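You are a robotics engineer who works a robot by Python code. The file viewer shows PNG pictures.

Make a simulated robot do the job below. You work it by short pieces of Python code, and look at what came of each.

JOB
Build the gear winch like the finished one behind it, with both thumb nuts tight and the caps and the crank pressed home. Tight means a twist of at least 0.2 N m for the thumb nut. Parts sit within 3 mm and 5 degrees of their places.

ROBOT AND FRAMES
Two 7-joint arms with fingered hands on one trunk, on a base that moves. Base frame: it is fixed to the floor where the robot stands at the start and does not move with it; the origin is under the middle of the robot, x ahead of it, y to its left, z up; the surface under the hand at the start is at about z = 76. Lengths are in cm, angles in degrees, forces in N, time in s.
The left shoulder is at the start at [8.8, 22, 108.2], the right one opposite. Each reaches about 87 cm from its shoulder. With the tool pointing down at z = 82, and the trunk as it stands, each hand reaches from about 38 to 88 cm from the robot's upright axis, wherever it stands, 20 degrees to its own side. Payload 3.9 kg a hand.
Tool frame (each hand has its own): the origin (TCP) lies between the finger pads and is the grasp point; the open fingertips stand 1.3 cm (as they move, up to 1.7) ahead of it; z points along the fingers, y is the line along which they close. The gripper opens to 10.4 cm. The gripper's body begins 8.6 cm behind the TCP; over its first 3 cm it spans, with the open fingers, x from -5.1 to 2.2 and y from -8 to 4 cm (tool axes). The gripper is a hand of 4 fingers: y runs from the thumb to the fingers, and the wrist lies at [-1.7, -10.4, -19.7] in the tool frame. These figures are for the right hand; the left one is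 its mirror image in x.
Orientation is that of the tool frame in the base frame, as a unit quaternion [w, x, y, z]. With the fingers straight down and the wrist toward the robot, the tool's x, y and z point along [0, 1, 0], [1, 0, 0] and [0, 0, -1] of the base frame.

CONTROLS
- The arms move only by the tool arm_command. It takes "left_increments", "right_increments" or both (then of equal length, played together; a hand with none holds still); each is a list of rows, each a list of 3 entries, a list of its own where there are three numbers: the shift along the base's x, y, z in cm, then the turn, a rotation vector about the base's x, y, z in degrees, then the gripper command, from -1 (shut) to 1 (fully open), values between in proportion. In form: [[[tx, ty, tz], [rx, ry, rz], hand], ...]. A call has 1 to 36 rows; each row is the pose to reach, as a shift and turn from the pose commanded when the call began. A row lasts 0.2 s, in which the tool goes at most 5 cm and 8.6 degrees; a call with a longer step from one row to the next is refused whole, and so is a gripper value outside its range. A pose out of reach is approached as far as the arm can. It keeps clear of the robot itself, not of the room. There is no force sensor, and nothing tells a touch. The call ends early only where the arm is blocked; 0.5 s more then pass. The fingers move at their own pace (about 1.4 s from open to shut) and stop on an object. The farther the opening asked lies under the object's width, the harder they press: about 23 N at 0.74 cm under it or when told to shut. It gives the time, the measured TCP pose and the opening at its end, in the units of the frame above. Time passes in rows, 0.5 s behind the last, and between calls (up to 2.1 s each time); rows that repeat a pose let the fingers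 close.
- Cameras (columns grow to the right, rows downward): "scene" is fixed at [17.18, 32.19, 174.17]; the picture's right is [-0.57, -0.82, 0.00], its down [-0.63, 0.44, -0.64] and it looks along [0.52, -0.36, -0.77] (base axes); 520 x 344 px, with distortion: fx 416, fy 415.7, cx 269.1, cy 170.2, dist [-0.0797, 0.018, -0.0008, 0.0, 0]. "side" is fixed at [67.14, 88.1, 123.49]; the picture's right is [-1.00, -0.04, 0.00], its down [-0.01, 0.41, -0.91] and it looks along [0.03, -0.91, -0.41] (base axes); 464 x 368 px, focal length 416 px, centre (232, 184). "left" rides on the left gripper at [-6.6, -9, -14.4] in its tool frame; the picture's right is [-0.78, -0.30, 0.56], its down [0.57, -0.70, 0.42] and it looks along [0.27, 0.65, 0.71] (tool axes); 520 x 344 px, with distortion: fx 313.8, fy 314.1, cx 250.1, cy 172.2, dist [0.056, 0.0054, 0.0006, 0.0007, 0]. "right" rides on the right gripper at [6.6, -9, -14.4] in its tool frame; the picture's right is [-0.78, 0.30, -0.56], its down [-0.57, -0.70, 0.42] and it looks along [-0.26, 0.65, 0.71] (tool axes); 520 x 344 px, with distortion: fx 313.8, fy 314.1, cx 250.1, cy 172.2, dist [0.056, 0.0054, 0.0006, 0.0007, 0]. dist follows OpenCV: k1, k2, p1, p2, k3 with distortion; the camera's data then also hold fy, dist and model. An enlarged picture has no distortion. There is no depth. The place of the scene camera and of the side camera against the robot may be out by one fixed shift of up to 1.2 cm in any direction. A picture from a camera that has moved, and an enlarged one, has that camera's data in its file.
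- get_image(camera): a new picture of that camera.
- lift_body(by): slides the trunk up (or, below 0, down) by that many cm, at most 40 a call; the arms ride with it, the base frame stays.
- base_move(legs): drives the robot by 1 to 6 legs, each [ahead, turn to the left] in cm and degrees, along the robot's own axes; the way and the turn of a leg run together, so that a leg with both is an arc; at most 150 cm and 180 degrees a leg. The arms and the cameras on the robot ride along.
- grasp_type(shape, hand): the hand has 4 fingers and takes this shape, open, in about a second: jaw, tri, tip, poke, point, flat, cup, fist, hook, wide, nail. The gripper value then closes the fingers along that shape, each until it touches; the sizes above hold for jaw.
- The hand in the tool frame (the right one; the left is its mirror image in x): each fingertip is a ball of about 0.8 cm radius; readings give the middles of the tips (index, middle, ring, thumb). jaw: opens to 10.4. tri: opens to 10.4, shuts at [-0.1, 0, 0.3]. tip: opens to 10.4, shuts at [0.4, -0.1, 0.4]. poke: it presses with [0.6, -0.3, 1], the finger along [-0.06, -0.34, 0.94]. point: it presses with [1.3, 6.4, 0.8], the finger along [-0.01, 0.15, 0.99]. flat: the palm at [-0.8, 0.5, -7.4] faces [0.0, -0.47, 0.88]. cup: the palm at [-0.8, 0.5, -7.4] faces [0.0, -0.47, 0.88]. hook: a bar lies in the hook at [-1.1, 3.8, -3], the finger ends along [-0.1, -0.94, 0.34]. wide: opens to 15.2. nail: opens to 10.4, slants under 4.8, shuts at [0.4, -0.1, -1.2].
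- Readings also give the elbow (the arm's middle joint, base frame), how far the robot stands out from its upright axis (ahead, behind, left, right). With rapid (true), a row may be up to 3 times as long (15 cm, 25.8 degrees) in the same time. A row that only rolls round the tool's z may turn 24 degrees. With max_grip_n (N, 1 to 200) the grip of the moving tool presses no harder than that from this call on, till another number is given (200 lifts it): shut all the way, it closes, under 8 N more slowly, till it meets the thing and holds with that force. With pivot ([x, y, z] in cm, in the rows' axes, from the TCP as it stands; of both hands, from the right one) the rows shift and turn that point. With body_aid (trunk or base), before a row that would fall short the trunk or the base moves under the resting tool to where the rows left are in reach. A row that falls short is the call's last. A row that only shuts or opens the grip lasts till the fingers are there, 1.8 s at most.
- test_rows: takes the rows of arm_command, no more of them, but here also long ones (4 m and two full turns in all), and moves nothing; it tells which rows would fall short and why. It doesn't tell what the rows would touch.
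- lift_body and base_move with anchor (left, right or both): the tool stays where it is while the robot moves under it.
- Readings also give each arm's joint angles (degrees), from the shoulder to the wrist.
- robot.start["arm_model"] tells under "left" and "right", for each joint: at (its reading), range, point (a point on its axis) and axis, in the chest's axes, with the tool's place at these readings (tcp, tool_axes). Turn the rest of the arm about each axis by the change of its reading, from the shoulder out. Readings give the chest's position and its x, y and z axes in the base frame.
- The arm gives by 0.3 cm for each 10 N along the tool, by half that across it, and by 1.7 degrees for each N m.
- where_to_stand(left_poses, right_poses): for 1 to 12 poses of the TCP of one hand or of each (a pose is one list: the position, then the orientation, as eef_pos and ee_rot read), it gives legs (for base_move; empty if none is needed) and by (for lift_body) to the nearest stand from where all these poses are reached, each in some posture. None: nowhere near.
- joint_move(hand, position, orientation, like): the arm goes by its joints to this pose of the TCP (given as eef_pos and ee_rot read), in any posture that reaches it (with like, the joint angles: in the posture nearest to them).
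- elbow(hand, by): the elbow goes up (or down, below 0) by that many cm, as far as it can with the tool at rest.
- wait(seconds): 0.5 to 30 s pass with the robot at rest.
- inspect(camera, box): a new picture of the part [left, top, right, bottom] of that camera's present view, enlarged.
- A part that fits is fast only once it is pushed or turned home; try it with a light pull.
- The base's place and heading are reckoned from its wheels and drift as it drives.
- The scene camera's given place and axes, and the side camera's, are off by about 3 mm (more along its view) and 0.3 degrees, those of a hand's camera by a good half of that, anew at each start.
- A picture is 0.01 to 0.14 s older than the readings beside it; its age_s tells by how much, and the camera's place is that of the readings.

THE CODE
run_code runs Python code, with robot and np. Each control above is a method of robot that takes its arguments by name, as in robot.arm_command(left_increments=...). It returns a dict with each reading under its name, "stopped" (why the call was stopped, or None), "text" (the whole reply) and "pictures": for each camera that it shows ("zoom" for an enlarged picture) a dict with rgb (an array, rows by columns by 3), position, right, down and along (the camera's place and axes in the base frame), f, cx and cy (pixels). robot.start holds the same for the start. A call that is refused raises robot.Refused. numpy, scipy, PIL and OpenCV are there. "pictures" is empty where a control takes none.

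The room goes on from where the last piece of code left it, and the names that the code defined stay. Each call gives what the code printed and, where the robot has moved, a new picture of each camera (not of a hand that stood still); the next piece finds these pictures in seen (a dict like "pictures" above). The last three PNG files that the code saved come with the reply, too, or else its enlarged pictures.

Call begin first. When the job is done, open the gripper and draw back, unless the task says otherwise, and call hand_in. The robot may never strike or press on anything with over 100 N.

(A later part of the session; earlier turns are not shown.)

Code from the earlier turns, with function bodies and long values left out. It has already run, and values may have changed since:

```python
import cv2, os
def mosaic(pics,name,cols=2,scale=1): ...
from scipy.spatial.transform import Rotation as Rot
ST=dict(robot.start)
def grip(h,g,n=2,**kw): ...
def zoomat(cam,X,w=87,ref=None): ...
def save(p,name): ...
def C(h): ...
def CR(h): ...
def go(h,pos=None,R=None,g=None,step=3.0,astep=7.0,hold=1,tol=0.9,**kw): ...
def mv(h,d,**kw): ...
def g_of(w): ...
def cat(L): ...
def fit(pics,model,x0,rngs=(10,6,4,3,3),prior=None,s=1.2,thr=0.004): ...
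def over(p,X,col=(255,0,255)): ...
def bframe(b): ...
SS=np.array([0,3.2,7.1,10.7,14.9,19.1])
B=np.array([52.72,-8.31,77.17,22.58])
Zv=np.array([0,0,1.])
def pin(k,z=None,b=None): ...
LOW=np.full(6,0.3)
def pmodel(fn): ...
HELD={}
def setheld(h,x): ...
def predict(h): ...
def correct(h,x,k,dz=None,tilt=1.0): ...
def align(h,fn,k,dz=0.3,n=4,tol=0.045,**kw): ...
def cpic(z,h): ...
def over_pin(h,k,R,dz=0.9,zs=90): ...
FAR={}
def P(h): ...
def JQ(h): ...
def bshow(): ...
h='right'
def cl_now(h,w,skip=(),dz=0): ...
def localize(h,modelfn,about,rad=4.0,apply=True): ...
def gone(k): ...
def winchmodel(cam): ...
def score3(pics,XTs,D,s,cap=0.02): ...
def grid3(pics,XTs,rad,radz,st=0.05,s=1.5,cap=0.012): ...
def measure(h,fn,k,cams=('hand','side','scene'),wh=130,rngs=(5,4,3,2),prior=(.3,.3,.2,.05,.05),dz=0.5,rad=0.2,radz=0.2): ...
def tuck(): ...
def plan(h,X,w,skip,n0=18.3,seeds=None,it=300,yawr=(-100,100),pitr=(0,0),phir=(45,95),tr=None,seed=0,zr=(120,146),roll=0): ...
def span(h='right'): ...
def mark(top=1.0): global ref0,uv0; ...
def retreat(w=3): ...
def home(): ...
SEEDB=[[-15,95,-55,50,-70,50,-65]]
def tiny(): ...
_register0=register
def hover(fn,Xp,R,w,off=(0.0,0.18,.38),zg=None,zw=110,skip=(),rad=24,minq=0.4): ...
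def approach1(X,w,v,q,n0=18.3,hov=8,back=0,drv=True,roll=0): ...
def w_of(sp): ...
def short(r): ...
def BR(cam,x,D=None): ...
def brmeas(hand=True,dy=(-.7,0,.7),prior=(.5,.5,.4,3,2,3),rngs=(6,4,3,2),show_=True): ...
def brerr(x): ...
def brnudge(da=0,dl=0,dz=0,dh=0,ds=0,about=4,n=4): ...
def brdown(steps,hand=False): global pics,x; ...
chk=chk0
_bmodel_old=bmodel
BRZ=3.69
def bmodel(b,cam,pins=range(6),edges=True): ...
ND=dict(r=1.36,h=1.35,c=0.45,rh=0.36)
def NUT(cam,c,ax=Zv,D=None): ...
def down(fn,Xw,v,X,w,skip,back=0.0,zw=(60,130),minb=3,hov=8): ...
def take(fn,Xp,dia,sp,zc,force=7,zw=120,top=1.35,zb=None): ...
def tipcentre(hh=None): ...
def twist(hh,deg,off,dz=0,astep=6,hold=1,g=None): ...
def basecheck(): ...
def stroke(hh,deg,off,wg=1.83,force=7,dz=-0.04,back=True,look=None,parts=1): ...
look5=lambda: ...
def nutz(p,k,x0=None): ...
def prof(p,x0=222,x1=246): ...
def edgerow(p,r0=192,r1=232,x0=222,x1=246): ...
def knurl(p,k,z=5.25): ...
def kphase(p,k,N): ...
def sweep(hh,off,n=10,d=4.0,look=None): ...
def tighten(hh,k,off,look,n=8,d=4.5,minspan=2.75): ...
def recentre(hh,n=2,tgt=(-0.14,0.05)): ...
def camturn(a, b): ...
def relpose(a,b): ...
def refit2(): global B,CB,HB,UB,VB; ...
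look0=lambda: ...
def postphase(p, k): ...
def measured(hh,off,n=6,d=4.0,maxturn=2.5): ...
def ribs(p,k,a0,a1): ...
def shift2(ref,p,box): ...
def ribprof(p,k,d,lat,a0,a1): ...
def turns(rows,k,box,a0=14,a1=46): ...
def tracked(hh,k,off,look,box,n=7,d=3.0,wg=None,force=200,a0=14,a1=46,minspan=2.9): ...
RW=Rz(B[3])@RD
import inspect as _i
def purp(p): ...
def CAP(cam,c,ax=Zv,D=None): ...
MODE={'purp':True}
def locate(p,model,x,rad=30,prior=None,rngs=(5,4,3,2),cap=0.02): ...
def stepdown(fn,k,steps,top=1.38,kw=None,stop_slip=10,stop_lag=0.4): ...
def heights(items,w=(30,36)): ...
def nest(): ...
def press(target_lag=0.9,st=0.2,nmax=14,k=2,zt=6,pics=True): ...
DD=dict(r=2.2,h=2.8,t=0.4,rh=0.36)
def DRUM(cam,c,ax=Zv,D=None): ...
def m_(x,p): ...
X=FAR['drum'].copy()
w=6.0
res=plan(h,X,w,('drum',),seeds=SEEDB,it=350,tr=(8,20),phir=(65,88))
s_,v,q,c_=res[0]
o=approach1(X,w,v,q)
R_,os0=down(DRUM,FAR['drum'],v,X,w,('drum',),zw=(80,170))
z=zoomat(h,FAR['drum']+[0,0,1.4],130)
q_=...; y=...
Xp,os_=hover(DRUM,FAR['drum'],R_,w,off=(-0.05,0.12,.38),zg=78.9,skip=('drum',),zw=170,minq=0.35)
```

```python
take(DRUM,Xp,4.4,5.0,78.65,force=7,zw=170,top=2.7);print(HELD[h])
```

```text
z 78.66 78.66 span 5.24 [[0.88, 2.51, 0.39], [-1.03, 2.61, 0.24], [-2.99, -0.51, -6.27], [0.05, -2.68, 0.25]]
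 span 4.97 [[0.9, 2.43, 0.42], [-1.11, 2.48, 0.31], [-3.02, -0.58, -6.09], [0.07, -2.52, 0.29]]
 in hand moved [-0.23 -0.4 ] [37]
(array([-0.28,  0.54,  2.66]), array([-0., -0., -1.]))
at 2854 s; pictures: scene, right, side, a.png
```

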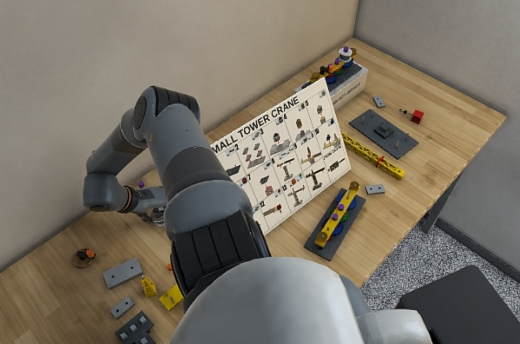

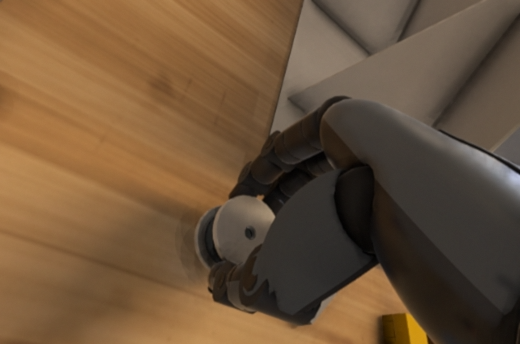

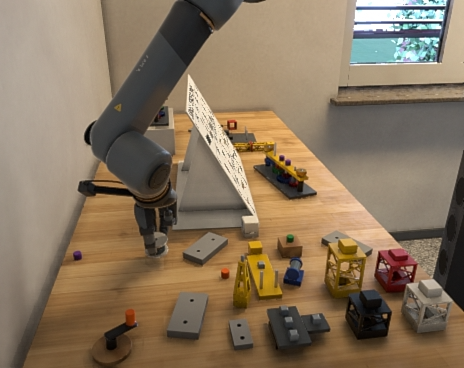

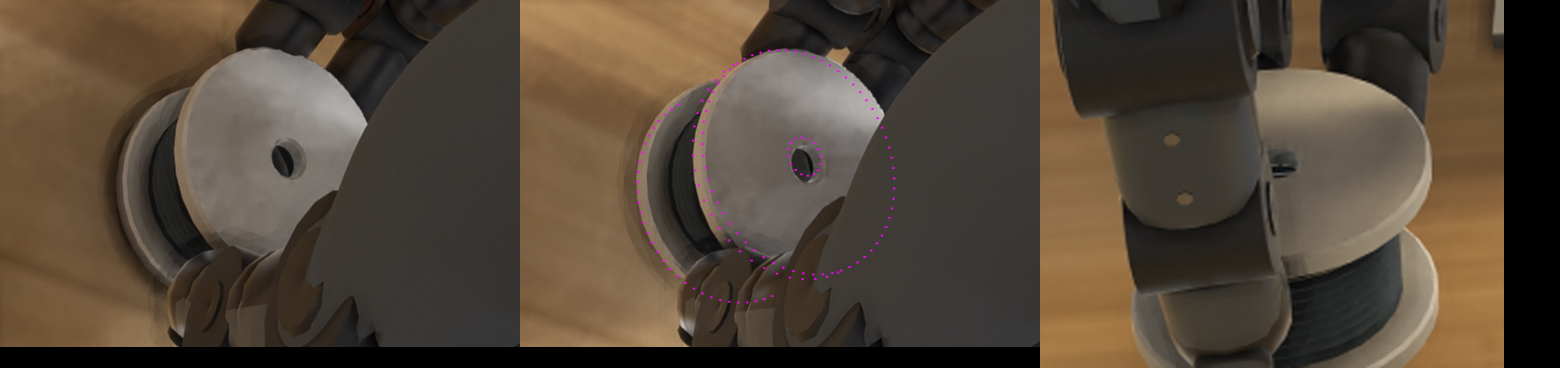

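```python
def inhandfit(fn,zw=170,dz=1.4,x0=None,rad=0.6,radz=0.7,prior=(.6,.6,.6,.15,.15)):
    x0=predict(h) if x0 is None else x0.copy();z=cpic(zoomat(h,x0[:3]+[0,0,dz],zw),h)
    x0[:3]+=grid3([z],[pmodel(fn)(x0,z)],rad,radz,st=0.06)
    x,q=fit([z],pmodel(fn),x0,rngs=(10,7,5,3,2),prior=prior);return x,q,z
x,q_,z=inhandfit(DRUM);print(x-predict(h),np.degrees(x[3:]),q_)
zs=zoomat('side',x[:3]+[0,0,1.4],60)
mosaic([over(p,pmodel(DRUM)(x,p)[0]) for p in (z,zs)],'a.png',scale=1.4)
```

```text
[0.11 0.35 0.68 0.02 0.04] [0.93 2.44] [54]
at 2854 s; pictures: a.png
```

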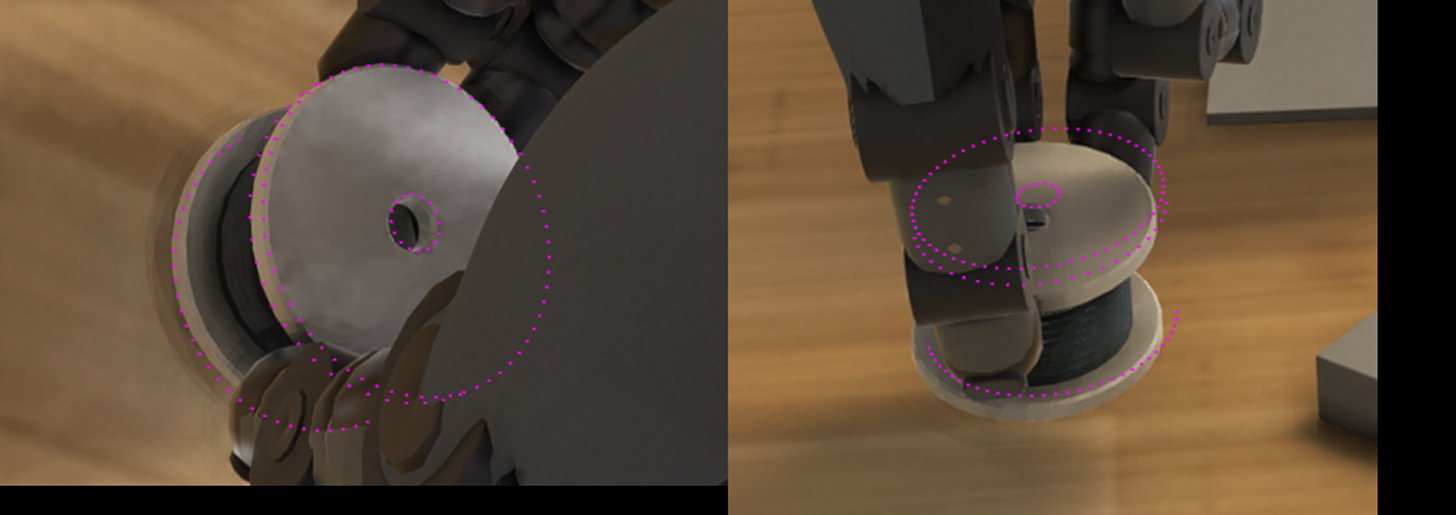

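```python
def tiltsearch(p,fn,x0,top=2.7,tl=0.28,rad=0.7,radz=0.0,st=0.07):
    best=[];o=np.arange(-rad,rad+1e-6,st);oz=np.arange(-radz,radz+1e-6,0.15) if radz else [0]
    D=np.stack(np.meshgrid(o,o,oz),-1).reshape(-1,3)
    for a in np.arange(-tl,tl+1e-6,0.04):
        for b in np.arange(-tl,tl+1e-6,0.04):
            x=x0.copy();x[3:]=a,b;x[:2]-=top*0.7*np.array([a,b]);s=score3([p],[pmodel(fn)(x,p)],D,2.0,0.012);k=s.argmax();x[:3]+=D[k];best.append((s[k],x))
    best.sort(key=lambda t:-t[0]);return best
x0=x.copy();x0[3:]=0;x0[2]-=0.3
b1=tiltsearch(zs,DRUM,x0,rad=0.9,st=0.06);xs_,qs=fit([zs],pmodel(DRUM),b1[0][1],rngs=(5,3,2),prior=(.5,.5,.05,.1,.1));print(xs_,np.degrees(xs_[3:]),qs)
b2=tiltsearch(z,DRUM,x0,rad=0.6,st=0.05,radz=0.3);xh_,qh=fit([z],pmodel(DRUM),b2[0][1],rngs=(5,3,2),prior=(.5,.5,.3,.1,.1));print(xh_,np.degrees(xh_[3:]),qh,C(h))
mosaic([over(z,pmodel(DRUM)(xh_,z)[0]),over(zs,pmodel(DRUM)(xs_,zs)[0])],'a.png',scale=1.4)
```

```text
[83.4  23.06 79.1  -0.03  0.09] [-1.81  5.37] [84]
[83.44 21.89 78.67 -0.05  0.1 ] [-2.77  5.88] [67] [83.49 22.35 80.85]
at 2854 s; pictures: a.png
```

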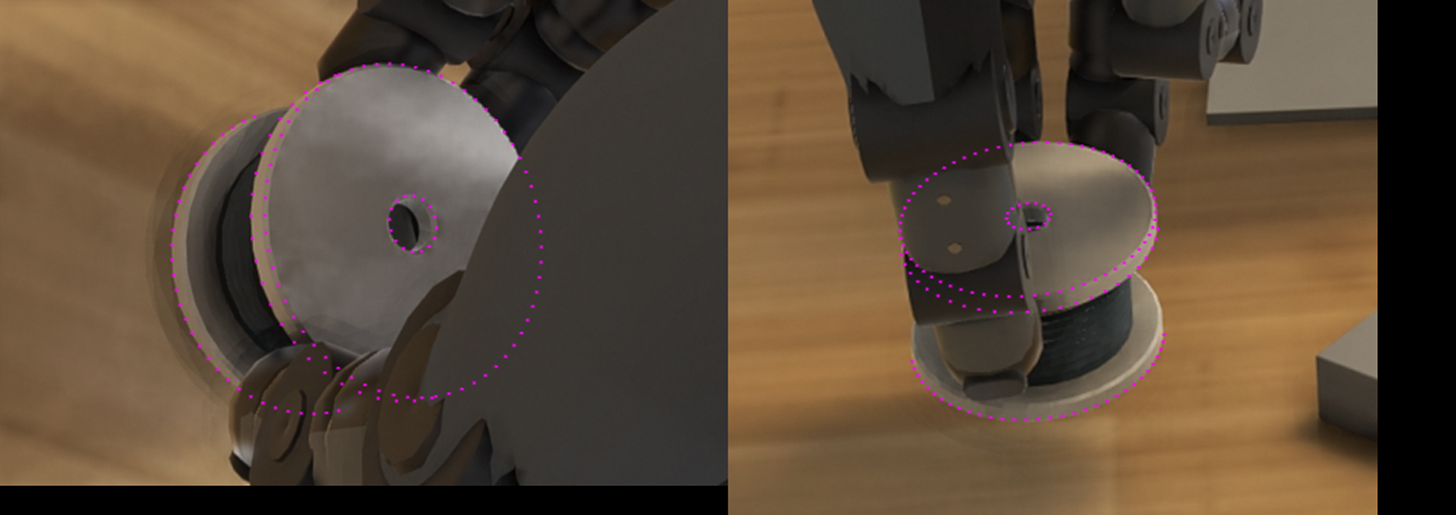

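```python
setheld(h,xh_)
mv(h,[0,0,-2.1],step=0.6,hold=1)
grip(h,g_of(w_of(4.45)),5,max_grip_n=7);print(span(),ST['right_fingertips'])
mv(h,[0,0,2.1],step=0.6,hold=2);print(span(),ST['right_fingertips'])
def fullfit(fn,zw=170,dz=1.4,tl=0.2,radz=0.45):
    x0=predict(h);z=cpic(zoomat(h,x0[:3]+[0,0,dz],zw),h);x0[:2]+=1.9*x0[3:];x0[3:]=0
    b=tiltsearch(z,fn,x0,tl=tl,rad=0.5,st=0.05,radz=radz);x,q=fit([z],pmodel(fn),b[0][1],rngs=(5,3,2),prior=(.5,.5,.3,.1,.1));print('in hand',x[:3]-C(h),np.degrees(x[3:]),q);return x,z
x,z=fullfit(DRUM);zs=zoomat('side',x[:3]+[0,0,1.4],60)
mosaic([over(z,pmodel(DRUM)(x,z)[0]),zs],'a.png',scale=1.4)
```

```text
4.9 [[0.89, 2.26, 0.32], [-1.08, 2.41, 0.3], [-3.0, -0.52, -6.27], [0.06, -2.57, 0.23]]
4.81 [[0.89, 2.26, 0.32], [-1.08, 2.41, 0.3], [-2.95, -0.5, -6.36], [0.02, -2.48, 0.33]]
in hand [-0.13 -0.47 -2.09] [-1.93  6.78] [65]
at 2858 s; pictures: scene, side, a.png
```

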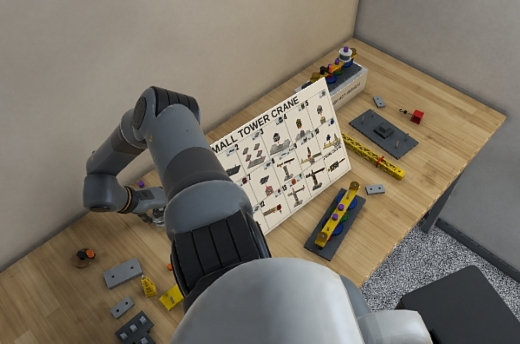

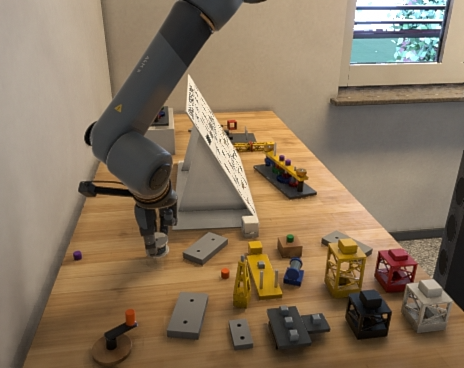

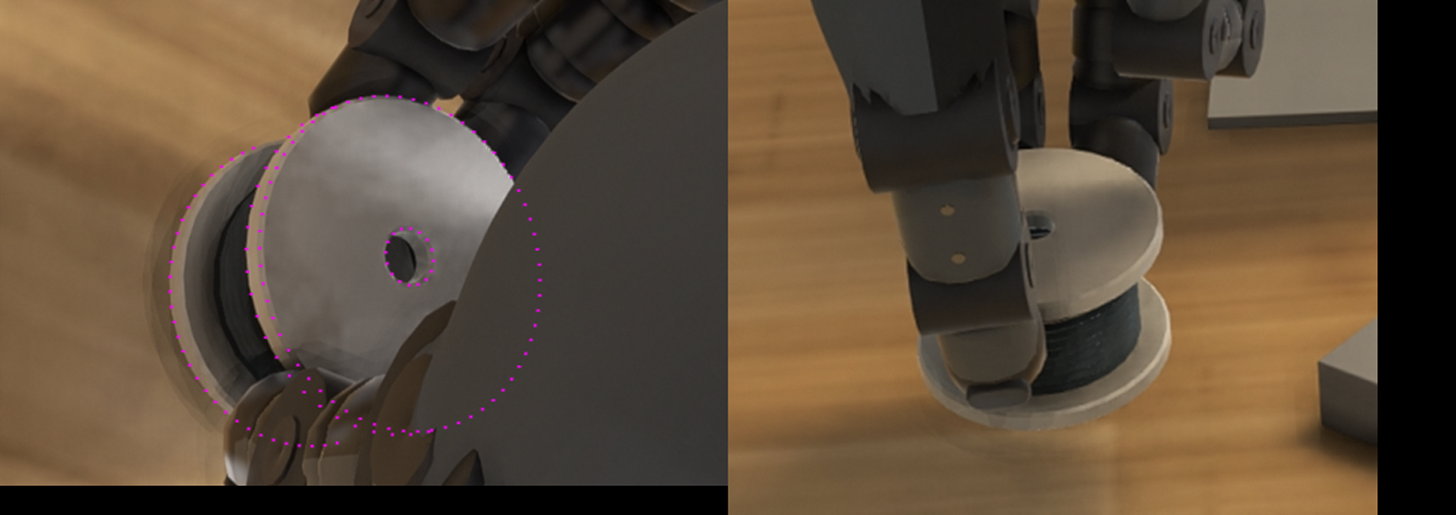

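```python
setheld(h,x);mark(2.7);gone('drum')
mv(h,[0,0,5],step=1.5);chk();retreat(4);o=home();save(o,'a.png');print(JQ(h),P(h)-C(h))
```

```text
ok  (3, 0, 0.6) 4.75;ascent 8.8 6.2 12.7
 ok lift (3, 0, 0.57) 4.75; ok j0 (1, 2, 0.71) 4.83; ok j1 (2, 4, 0.63) 4.83; ok j2 (2, 4, 0.57) 4.83; ok j3 (3, 5, 0.6) 4.83; ok j4 (3, 5, 0.61) 4.82; ok j5 (4, 6, 0.59) 4.82; ok j6 (5, 5, 0.59) 4.82; ok j7 (6, 4, 0.7) 4.8;base nt [0.59 0.55] phi -10.1 chest z 135.1
 ok home (6, 5, 0.49) 4.79; loc [-0.09  0.04 -0.63] ratio 1.07 [285]
Traceback (most recent call last):
  File "code267", line 3, in <module>
    mv(h,[0,0,5],step=1.5);chk();retreat(4);o=home();save(o,'a.png');print(JQ(h),P(h)-C(h))
                                              ~~~~^^
  File "code96", line 15, in home
    goto(*HOME);chk('home');liftto(129.2);go(h,[50,-29,104],RW);o=localize(h,winchmodel,pin(2),rad=5);bshow()
                                                                  ~~~~~~~~^^^^^^^^^^^^^^^^^^^^^^^^^^^
  File "code46", line 31, in localize
    if ratio<1.12: save(o,'a.png');raise Short('unsure')
                                   ^^^^^^^^^^^^^^^^^^^^^
Short: unsure
at 2886 s; pictures: scene, right, left, side, a.png
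```

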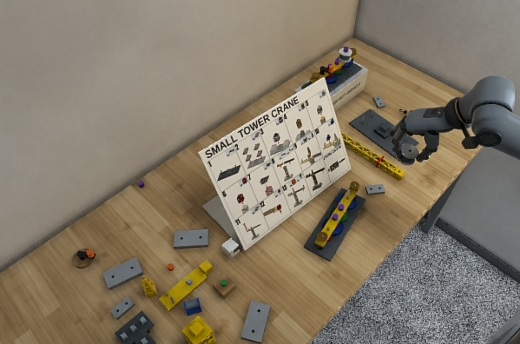

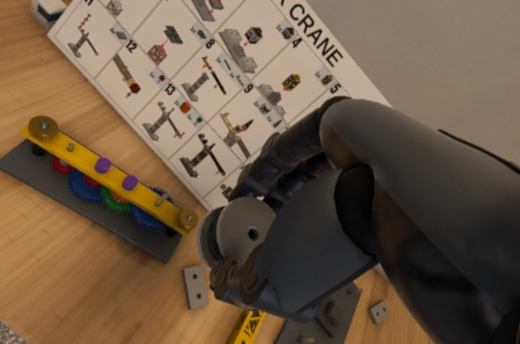

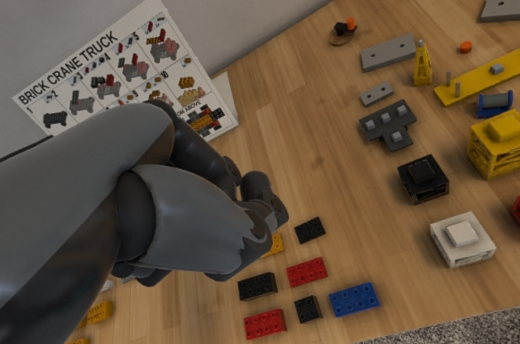

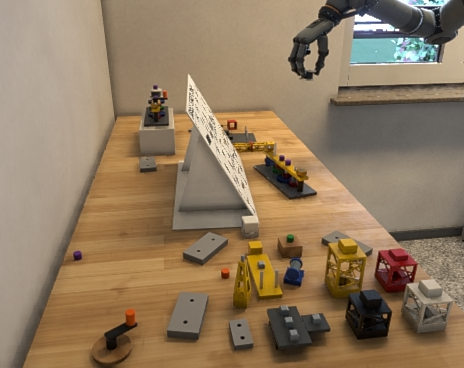

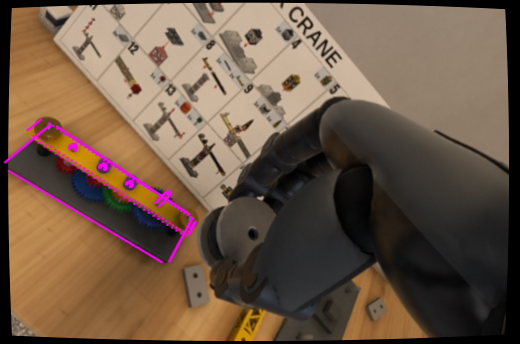

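```python
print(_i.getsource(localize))
go(h,[51,-26,94],RW,hold=2);o=localize(h,winchmodel,pin(2),rad=1.5);chk();save(o,'a.png');print(JQ(h),P(h)-C(h))
```

```text
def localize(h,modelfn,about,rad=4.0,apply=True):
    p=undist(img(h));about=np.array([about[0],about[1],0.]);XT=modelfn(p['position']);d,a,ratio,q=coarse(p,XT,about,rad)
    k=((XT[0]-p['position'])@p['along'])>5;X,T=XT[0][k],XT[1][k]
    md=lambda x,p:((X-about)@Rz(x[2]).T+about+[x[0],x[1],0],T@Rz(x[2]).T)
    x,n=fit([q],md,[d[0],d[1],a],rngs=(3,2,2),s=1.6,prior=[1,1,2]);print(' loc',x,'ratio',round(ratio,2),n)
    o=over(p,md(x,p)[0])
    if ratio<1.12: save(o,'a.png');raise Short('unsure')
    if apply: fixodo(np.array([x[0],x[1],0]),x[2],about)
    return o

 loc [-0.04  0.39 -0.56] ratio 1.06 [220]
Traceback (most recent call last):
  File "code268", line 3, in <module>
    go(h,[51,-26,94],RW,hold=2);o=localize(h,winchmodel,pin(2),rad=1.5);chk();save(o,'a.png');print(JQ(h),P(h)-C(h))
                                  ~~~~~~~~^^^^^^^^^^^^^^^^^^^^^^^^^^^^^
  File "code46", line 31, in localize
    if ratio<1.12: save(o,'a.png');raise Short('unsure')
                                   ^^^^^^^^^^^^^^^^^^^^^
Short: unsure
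at 2887 s; pictures: scene, right, side, a.png
```

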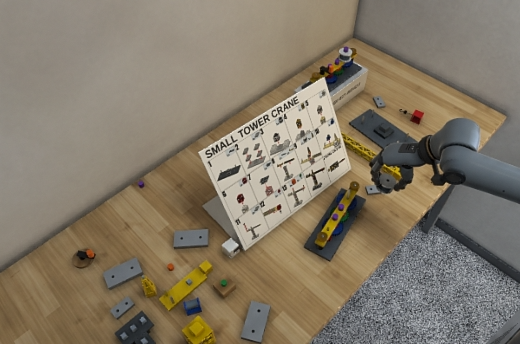

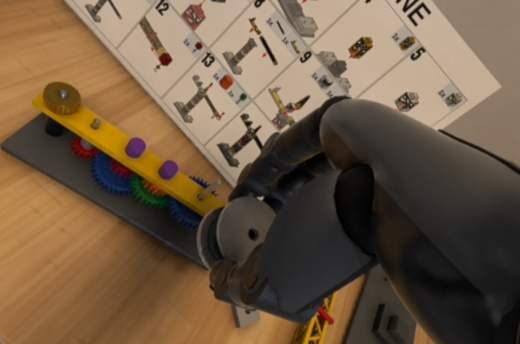

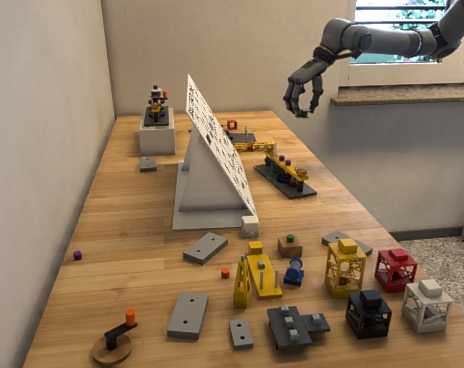

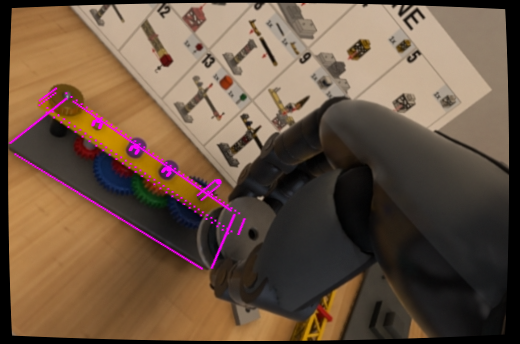

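```python
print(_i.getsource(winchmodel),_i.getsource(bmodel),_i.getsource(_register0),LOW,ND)
tiny()
```

```text
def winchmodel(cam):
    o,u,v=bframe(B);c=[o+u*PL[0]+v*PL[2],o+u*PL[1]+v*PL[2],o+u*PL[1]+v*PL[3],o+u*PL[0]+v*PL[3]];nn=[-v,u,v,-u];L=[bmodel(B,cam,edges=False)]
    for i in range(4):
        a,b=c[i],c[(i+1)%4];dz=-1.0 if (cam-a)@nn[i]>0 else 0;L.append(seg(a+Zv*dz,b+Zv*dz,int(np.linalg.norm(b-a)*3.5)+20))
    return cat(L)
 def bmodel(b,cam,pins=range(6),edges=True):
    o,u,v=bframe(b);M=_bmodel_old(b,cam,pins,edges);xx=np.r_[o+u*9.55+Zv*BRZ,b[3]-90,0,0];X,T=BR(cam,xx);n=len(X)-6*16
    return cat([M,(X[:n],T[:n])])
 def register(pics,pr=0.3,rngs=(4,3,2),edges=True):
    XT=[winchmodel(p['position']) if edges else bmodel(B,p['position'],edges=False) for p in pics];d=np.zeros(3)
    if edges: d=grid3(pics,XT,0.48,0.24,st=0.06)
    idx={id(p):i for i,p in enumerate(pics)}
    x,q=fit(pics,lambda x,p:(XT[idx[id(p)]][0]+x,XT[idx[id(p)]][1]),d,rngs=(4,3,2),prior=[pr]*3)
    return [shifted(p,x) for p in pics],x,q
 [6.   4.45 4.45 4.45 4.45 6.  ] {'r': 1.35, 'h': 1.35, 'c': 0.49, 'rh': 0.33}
at 2887 s; pictures: t.png
```

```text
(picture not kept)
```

```python
ON={0:(NUT,4.40),5:(NUT,4.40),2:(CAP,4.46),3:(CAP,4.46)}
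def bmodel(b,cam,pins=range(6),edges=True):
    o,u,v=bframe(b);pins=[k for k in pins if k not in ON];L=[]
    if pins or edges: L.append(_bmodel_old(b,cam,pins,edges))
    xx=np.r_[o+u*9.55+Zv*BRZ,b[3]-90,0,0];X,T=BR(cam,xx);n=len(X)-6*16;L.append((X[:n],T[:n]))
    for k,(fn,z) in ON.items():
        X,T=fn(cam,o+u*SS[k]+Zv*z,Zv);L.append((X[::2],T[::2]))
    return cat(L)
o=localize(h,winchmodel,pin(2),rad=1.5);chk();save(cv2.resize(o['rgb'] if isinstance(o,dict) else o,None,fx=2,fy=2),'a.png');print(JQ(h),P(h)-C(h))
```

```text
loc [0.05 0.37 0.42] ratio 1.5 [331]
 ok  (9, 4, 0.41) 4.62;[ -3.6  52.7 -15.2 123.6  40.9 -60.   13.6] [ 0.08  0.01 -0.1 ]
at 2887 s; pictures: a.png
```

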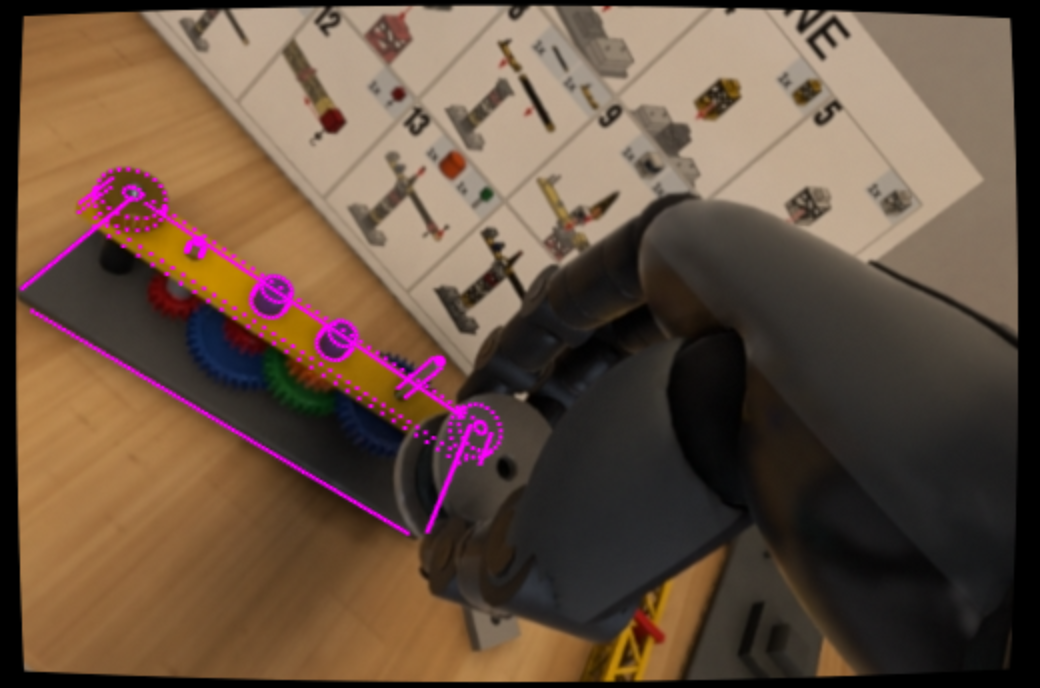

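```python
x,z=fullfit(DRUM,tl=0.24);setheld(h,x)
a=np.array([x[3],x[4],1.]);a/=np.linalg.norm(a);Rn=Rot.from_rotvec(np.cross(a,Zv)).as_matrix()@CR(h)
mark(2.7);over_pin(h,4,Rn,dz=1.5,zs=92);chk();print(cl_now(h,4.0,('winch',),-5.5),JQ(h))
x0=predict(h);ps=[zoomat(h,x0[:3]+[0,0,1.2],170),zoomat('side',x0[:3],55),zoomat('scene',x0[:3],60)]
mosaic([over(p,cat([pmodel(DRUM)(x0,p),bmodel(B,p['position'])])[0]) for p in ps]+ps,'a.png',cols=3)
```

```text
in hand [ 0.51  0.02 -2.13] [-4.17 -6.09] [72]
 ok  (2, 3, 0.83) 4.62;(46.0, 7.0, 'board', 15.8) [ 17.   42.7 -31.1 103.2  33.5 -64.3  15.5]
at 2889 s; pictures: scene, right, side, a.png
```

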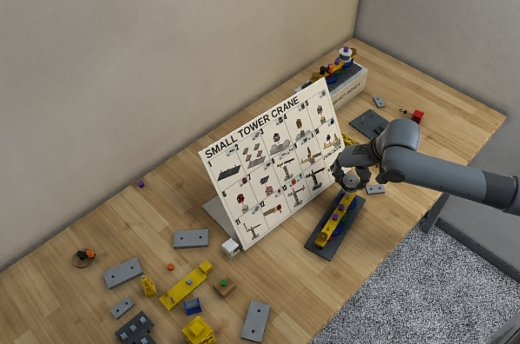

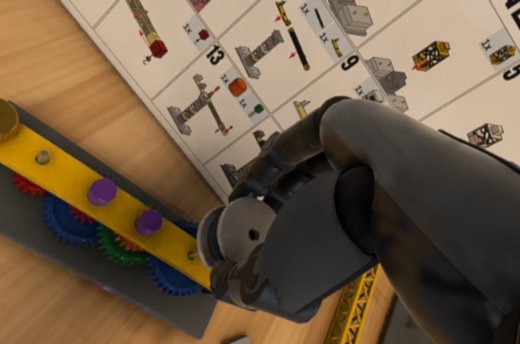

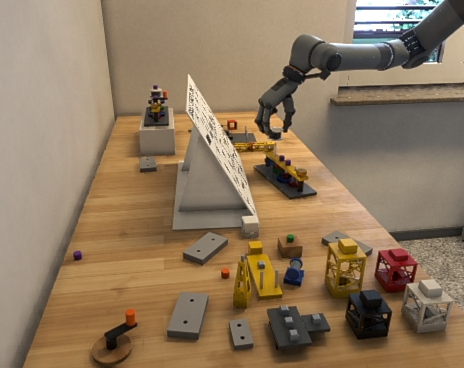

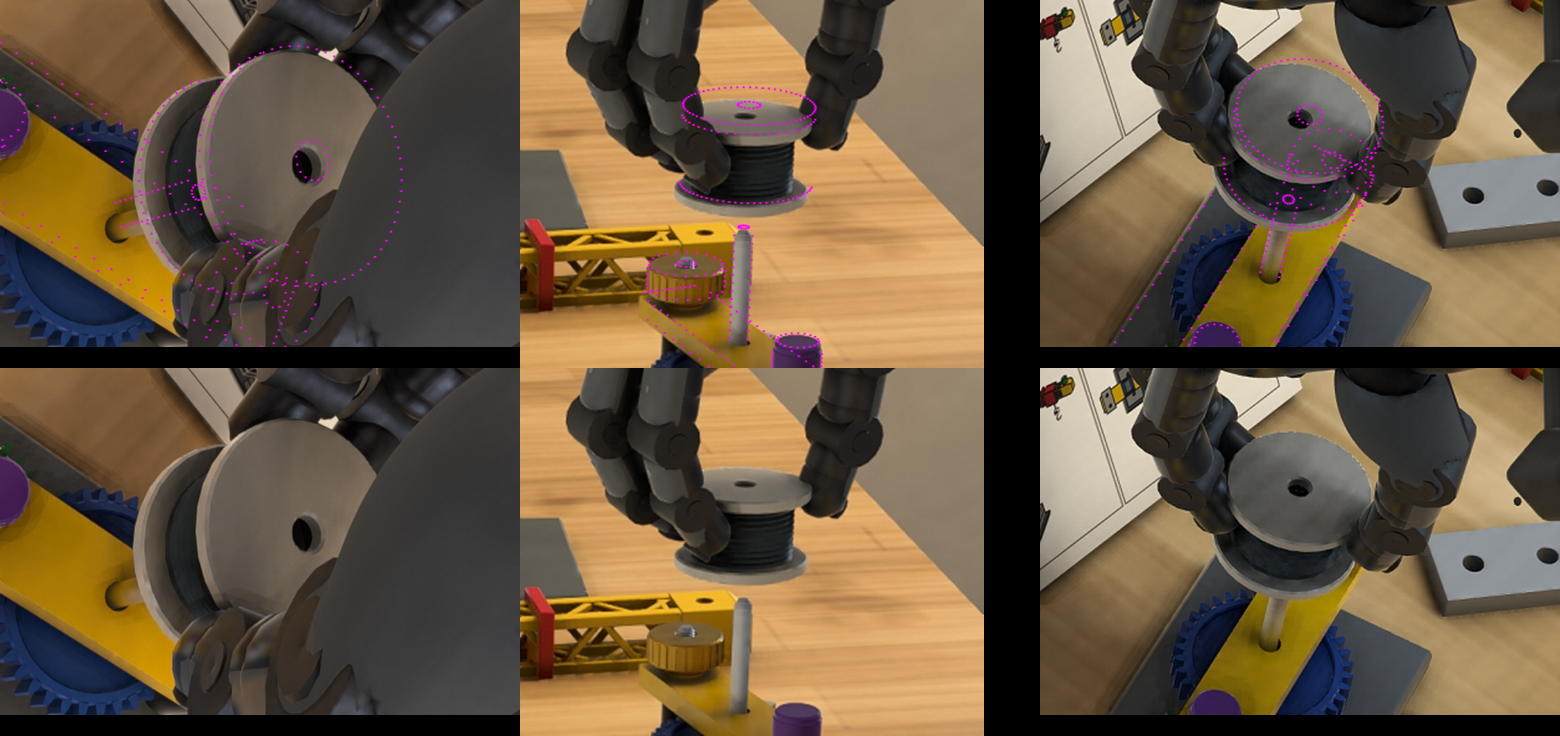

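```python
kwd=dict(cams=('side','scene'),prior=(.3,.3,.3,.05,.05),dz=1.2,wh=170)
x,pics=measure(h,DRUM,4,rad=0.55,radz=0.5,**kwd)
correct(h,x,4,0.4)
kwd2=dict(cams=('side','scene'),prior=(.3,.3,.3,.05,.05))
x,pics=align(h,DRUM,4,dz=0.35,n=4,tol=0.05,**kwd2)
mosaic([over(p,cat([pmodel(DRUM)(x,p),bmodel(B,p['position'])])[0]) for p in pics]+[zoomat(h,x[:3]+[0,0,1.2],170),zoomat('side',pin(4),36),zoomat('scene',pin(4),40)],'a.png',cols=3)
```

```text
part-pin [0.12 0.3  1.2 ] tilt [ 0.3 -1.2] inl [63, 96] 
part-pin [-0.05  0.14  0.48] tilt [-0.5 -0.5] inl [74, 102] 
part-pin [0.04 0.01 0.27] tilt [-0.6 -0.2] inl [74, 102]
at 2891 s; pictures: scene, right, side, a.png
```

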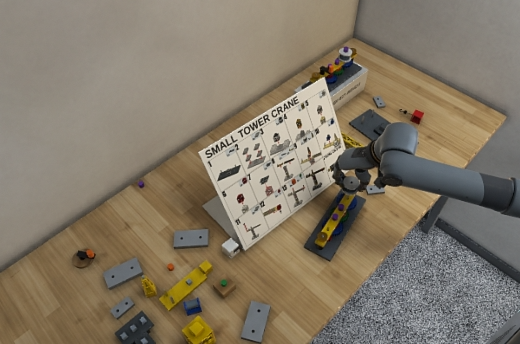

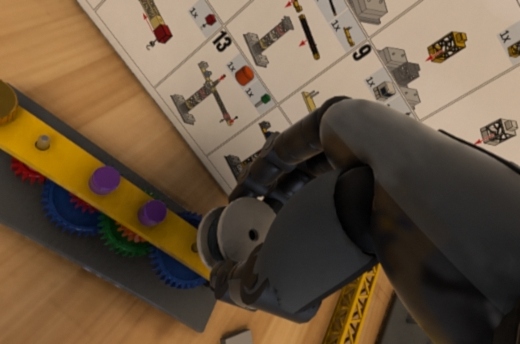

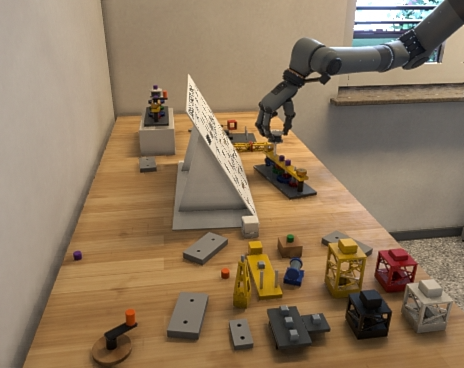

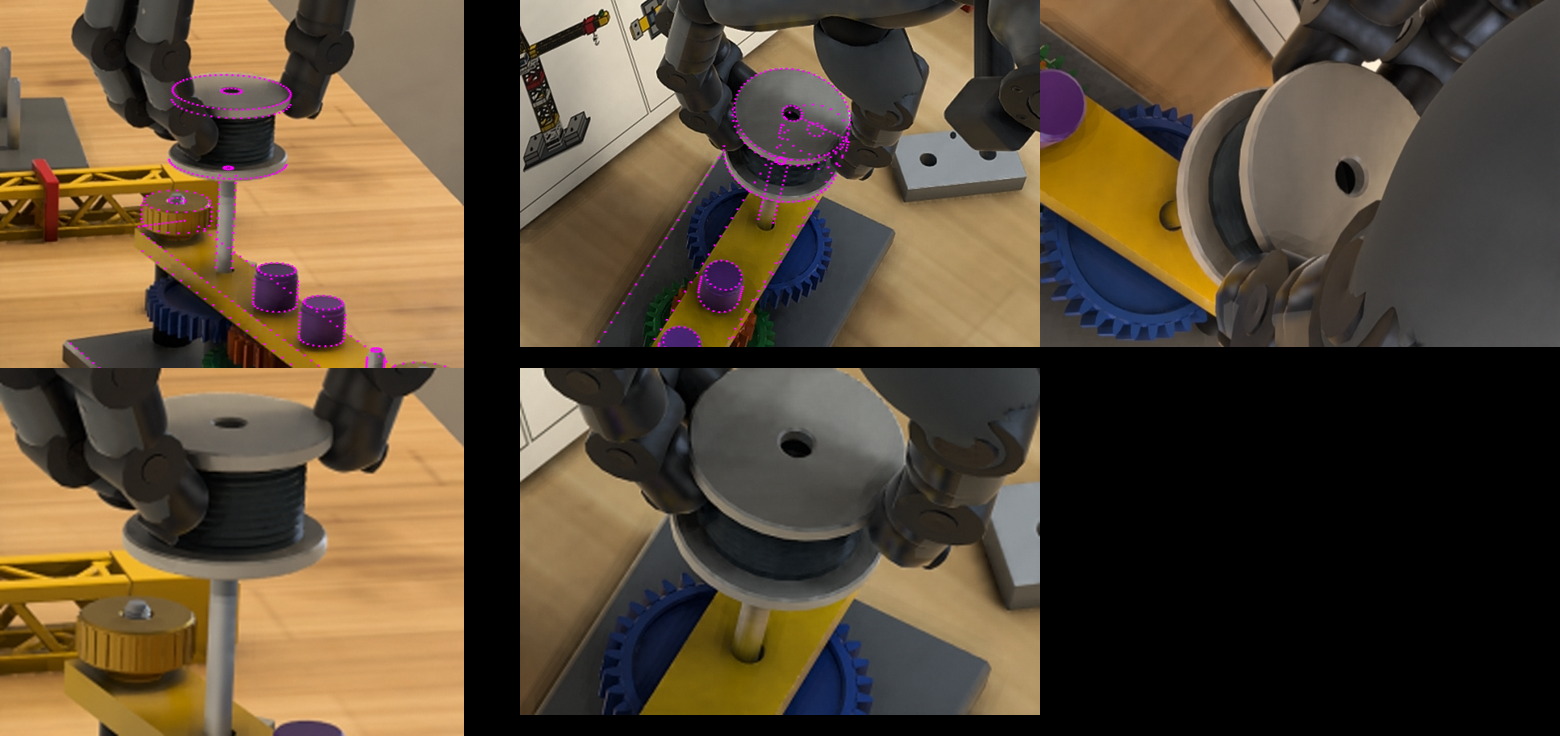

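```python
x,pics=stepdown(DRUM,4,[0.5,0.35,0.5,0.7,0.6,0.6],top=2.7,kw=kwd2)
```

```text
C 87.8 slip (1, 0, 0.89) lag -0.09 span 4.62 part-pin [-0.02  0.01 -0.27] tilt [ 0.5 -0.9] inl [78, 99] 
 C 87.45 slip (2, 1, 0.8) lag -0.09 span 4.62 part-pin [-0.01  0.02 -0.49] tilt [ 0.7 -1.5] inl [72, 107] 
 C 86.95 slip (-4, -5, 0.98) lag 0.03 span 4.79 part-pin [-0.02  0.02 -1.1 ] tilt [0.6 1. ] inl [77, 98] 
 C 86.25 slip (4, -3, 0.7) lag -0.0 span 4.66 part-pin [-0.05 -0.01 -1.65] tilt [ 2.3 -0.4] inl [70, 98] 
 C 85.65 slip (4, -4, 0.68) lag 0.03 span 4.66 part-pin [-0.06  0.02 -2.19] tilt [ 1.7 -0.7] inl [72, 105] 
 C 85.05 slip (-2, -7, 0.35) lag -0.0 span 4.83 part-pin [-0.03 -0.02 -2.88] tilt [-0.4  0.8] inl [68, 102]
at 2899 s; pictures: scene, right, side, a.png
```

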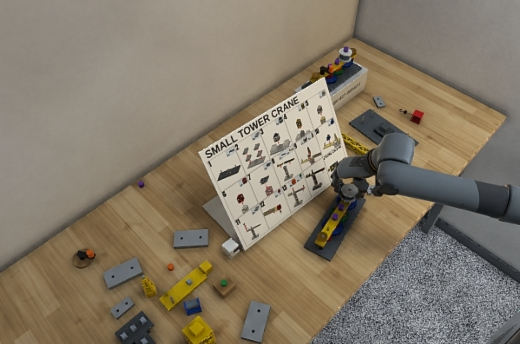

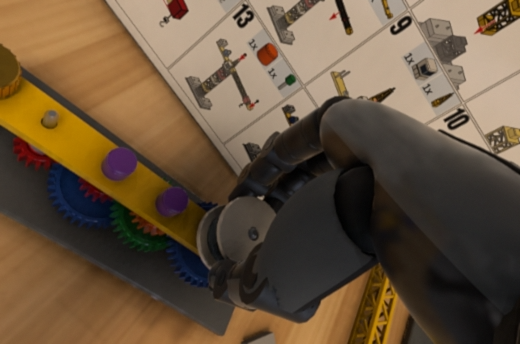

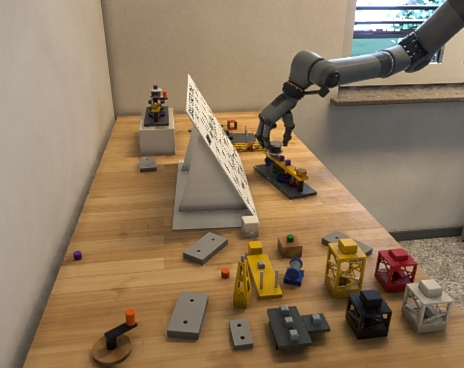

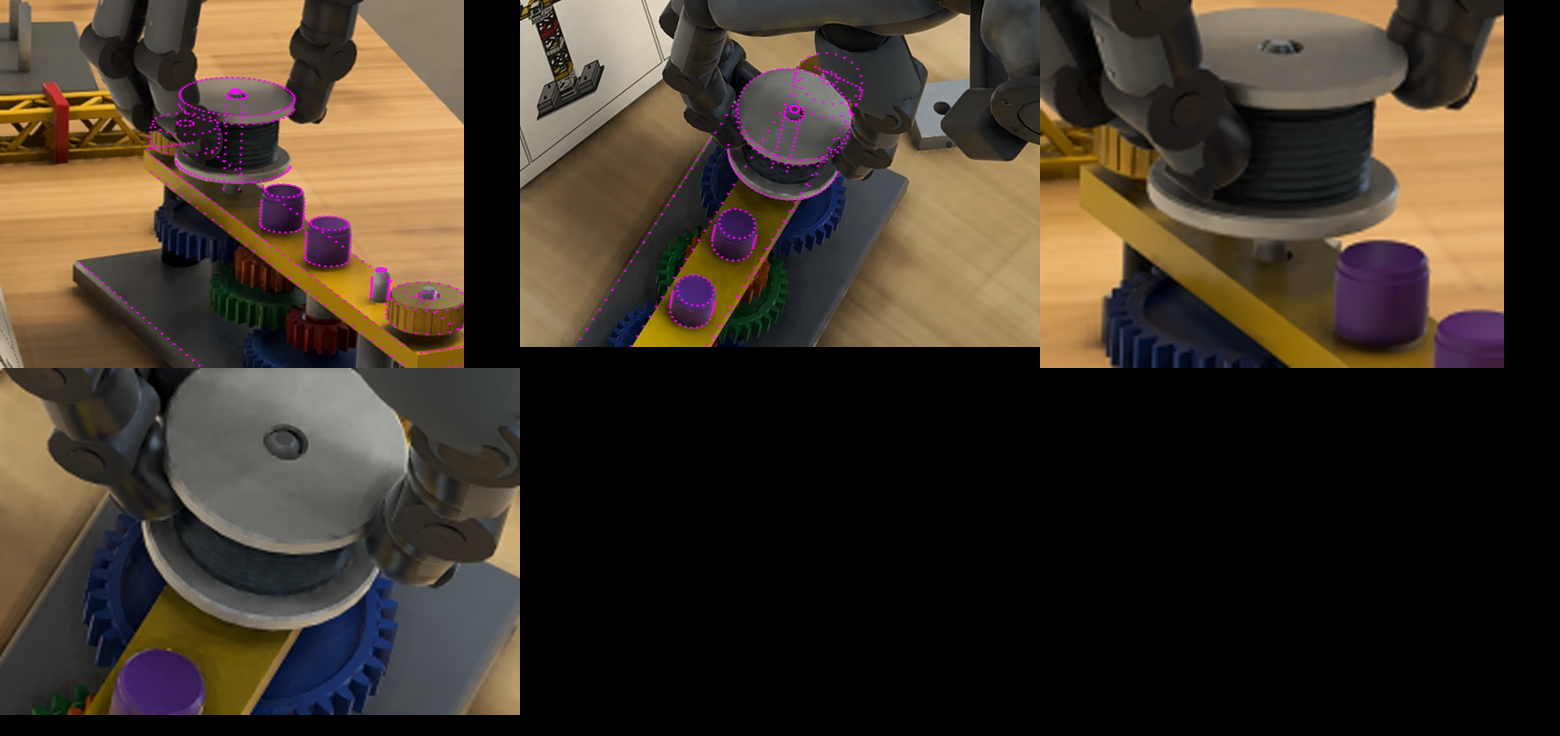

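```python
x,pics=stepdown(DRUM,4,[0.5,0.45],top=2.7,kw=kwd2)
grip(h,g_of(6.4),5);mv(h,[0,0,4],step=0.8,hold=1);go(h,[C(h)[0],C(h)[1],95],step=2);go(h,[52,-26,97],RW)
o,ims=heights([(DRUM,4,4.39)],w=(50,55));mosaic(ims,'b.png',scale=1.3)
```

```text
C 84.55 slip (27, -9, 0.39) lag 0.05 span 4.75 part-pin [-0.05  0.03 -3.3 ] tilt [ 1.  -0.1] inl [68, 98] 
 C 84.1 slip (49, -11, 0.3) lag 0.04 span 4.76 part-pin [-0.03  0.01 -3.69] tilt [ 0.6 -0.3] inl [64, 103] 
4 height 4.458 [0.01 0.03] [0.2 0.4] [85, 96]
at 2909 s; pictures: scene, right, side, a.png, b.png
```

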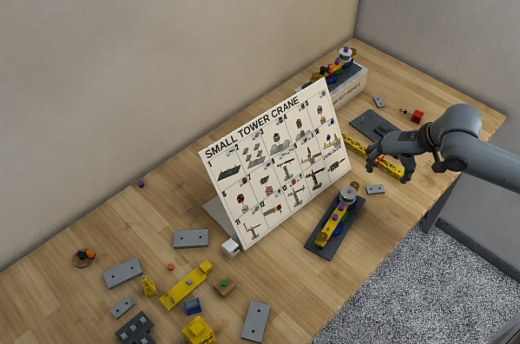

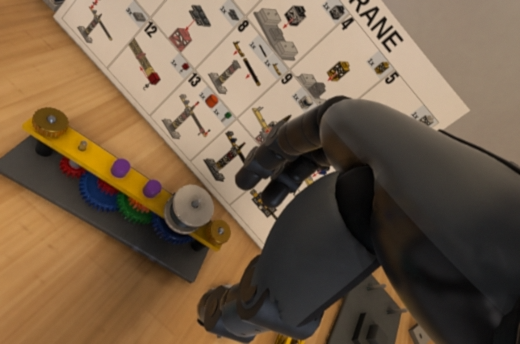

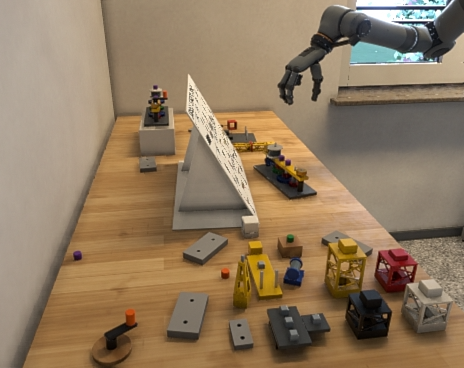

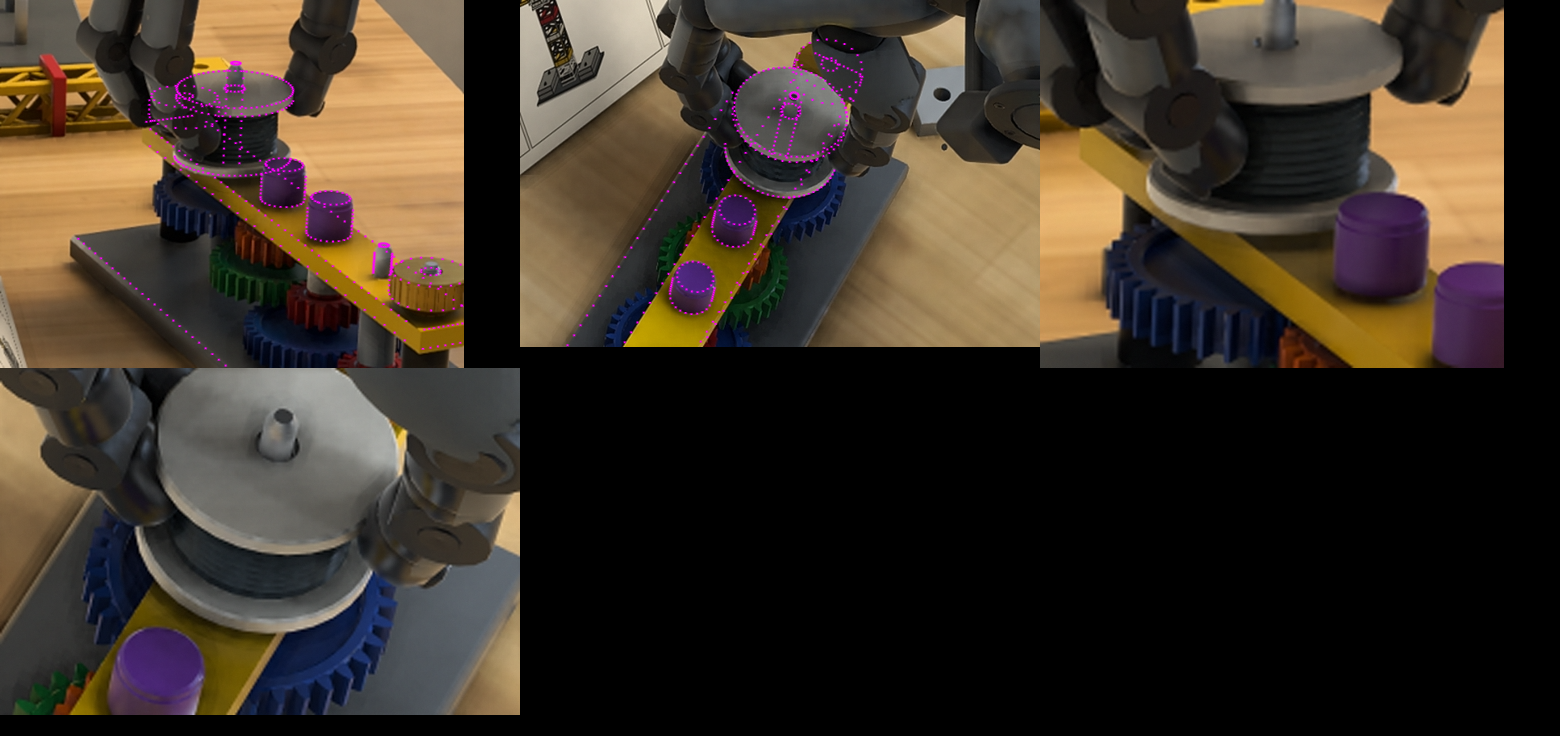

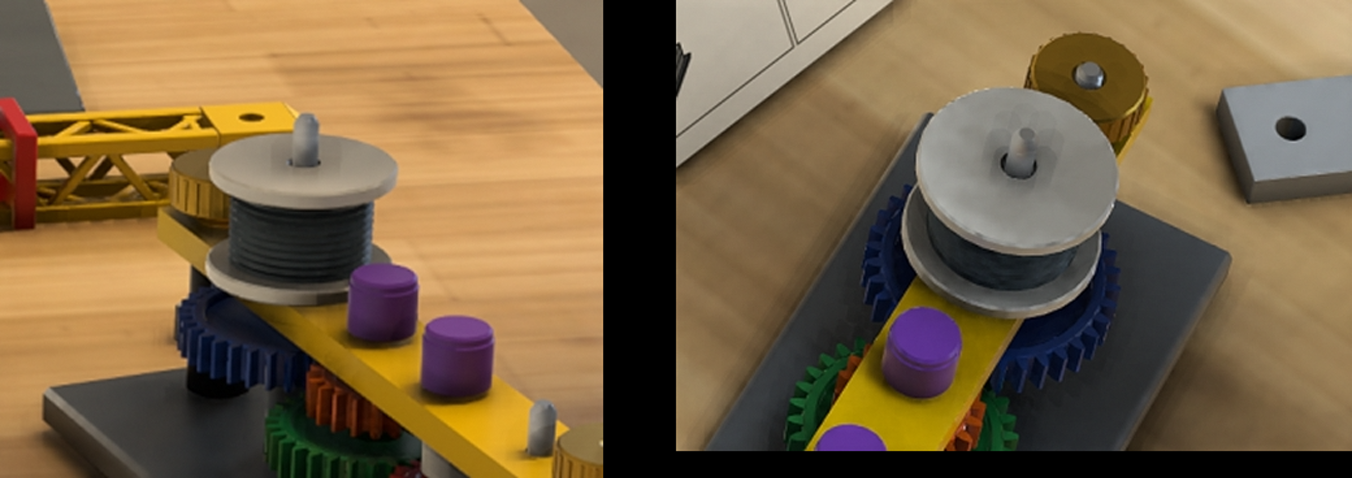

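```python
ON[4]=(DRUM,4.46)
MODE['purp']=True
ps=[zoomat('side',FAR['capL']+[0,0,.7],40),zoomat('scene',FAR['capL']+[0,0,.7],40)]
print([locate(p,lambda x,p:CAP(p['position'],np.array([x[0],x[1],76.]),Zv),FAR['capL'][:2],40) for p in ps])
X=FAR['capL'].copy();X[2]=77.4;w=2.8
import time
for roll in (0,6,-6):
    t0=time.time();res=plan(h,X,w,('capL',),seeds=SEEDB*2,it=450,roll=roll,zr=(116,146),yawr=(-100,20),phir=(45,100));print(roll,short(res),round(time.time()-t0))
tiny()
```

```text
[(array([99.32, 21.7 ]), [54]), (array([99.36, 21.4 ]), [69])]
0 [(2.6, [15.9, 89.7, 118.6, -61.0, 0.0], [-34, 94, -76, 46, -23, 30, -107], (0.7, 16.4, 'board', 13.0)), (2.6, [13.4, 89.2, 116.7, -60.9, 0.0], [-42, 98, -62, 50, -34, 32, -100], (0.7, 16.4, 'board', 12.7))] 6
6 [(4.3, [10.7, 93.6, 119.5, -65.7, 0.0], [-30, 95, -82, 50, -23, 27, -94], (1.2, 15.3, 'board', 12.4)), (4.3, [15.6, 84.1, 121.6, -65.7, 0.0], [-30, 91, -59, 44, -56, 33, -82], (1.2, 15.3, 'board', 11.9))] 5
-6 [(-0.2, [22.5, 87.9, 116.6, -58.2, 0.0], [-29, 92, -93, 42, -3, 32, -127], (-0.1, 17.3, 'board', 14.3)), (-0.2, [22.9, 89.3, 116.0, -57.8, 0.0], [-50, 87, -57, 35, -25, 36, -121], (-0.1, 17.4, 'board', 13.7))] 6
at 2909 s; pictures: t.png
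```

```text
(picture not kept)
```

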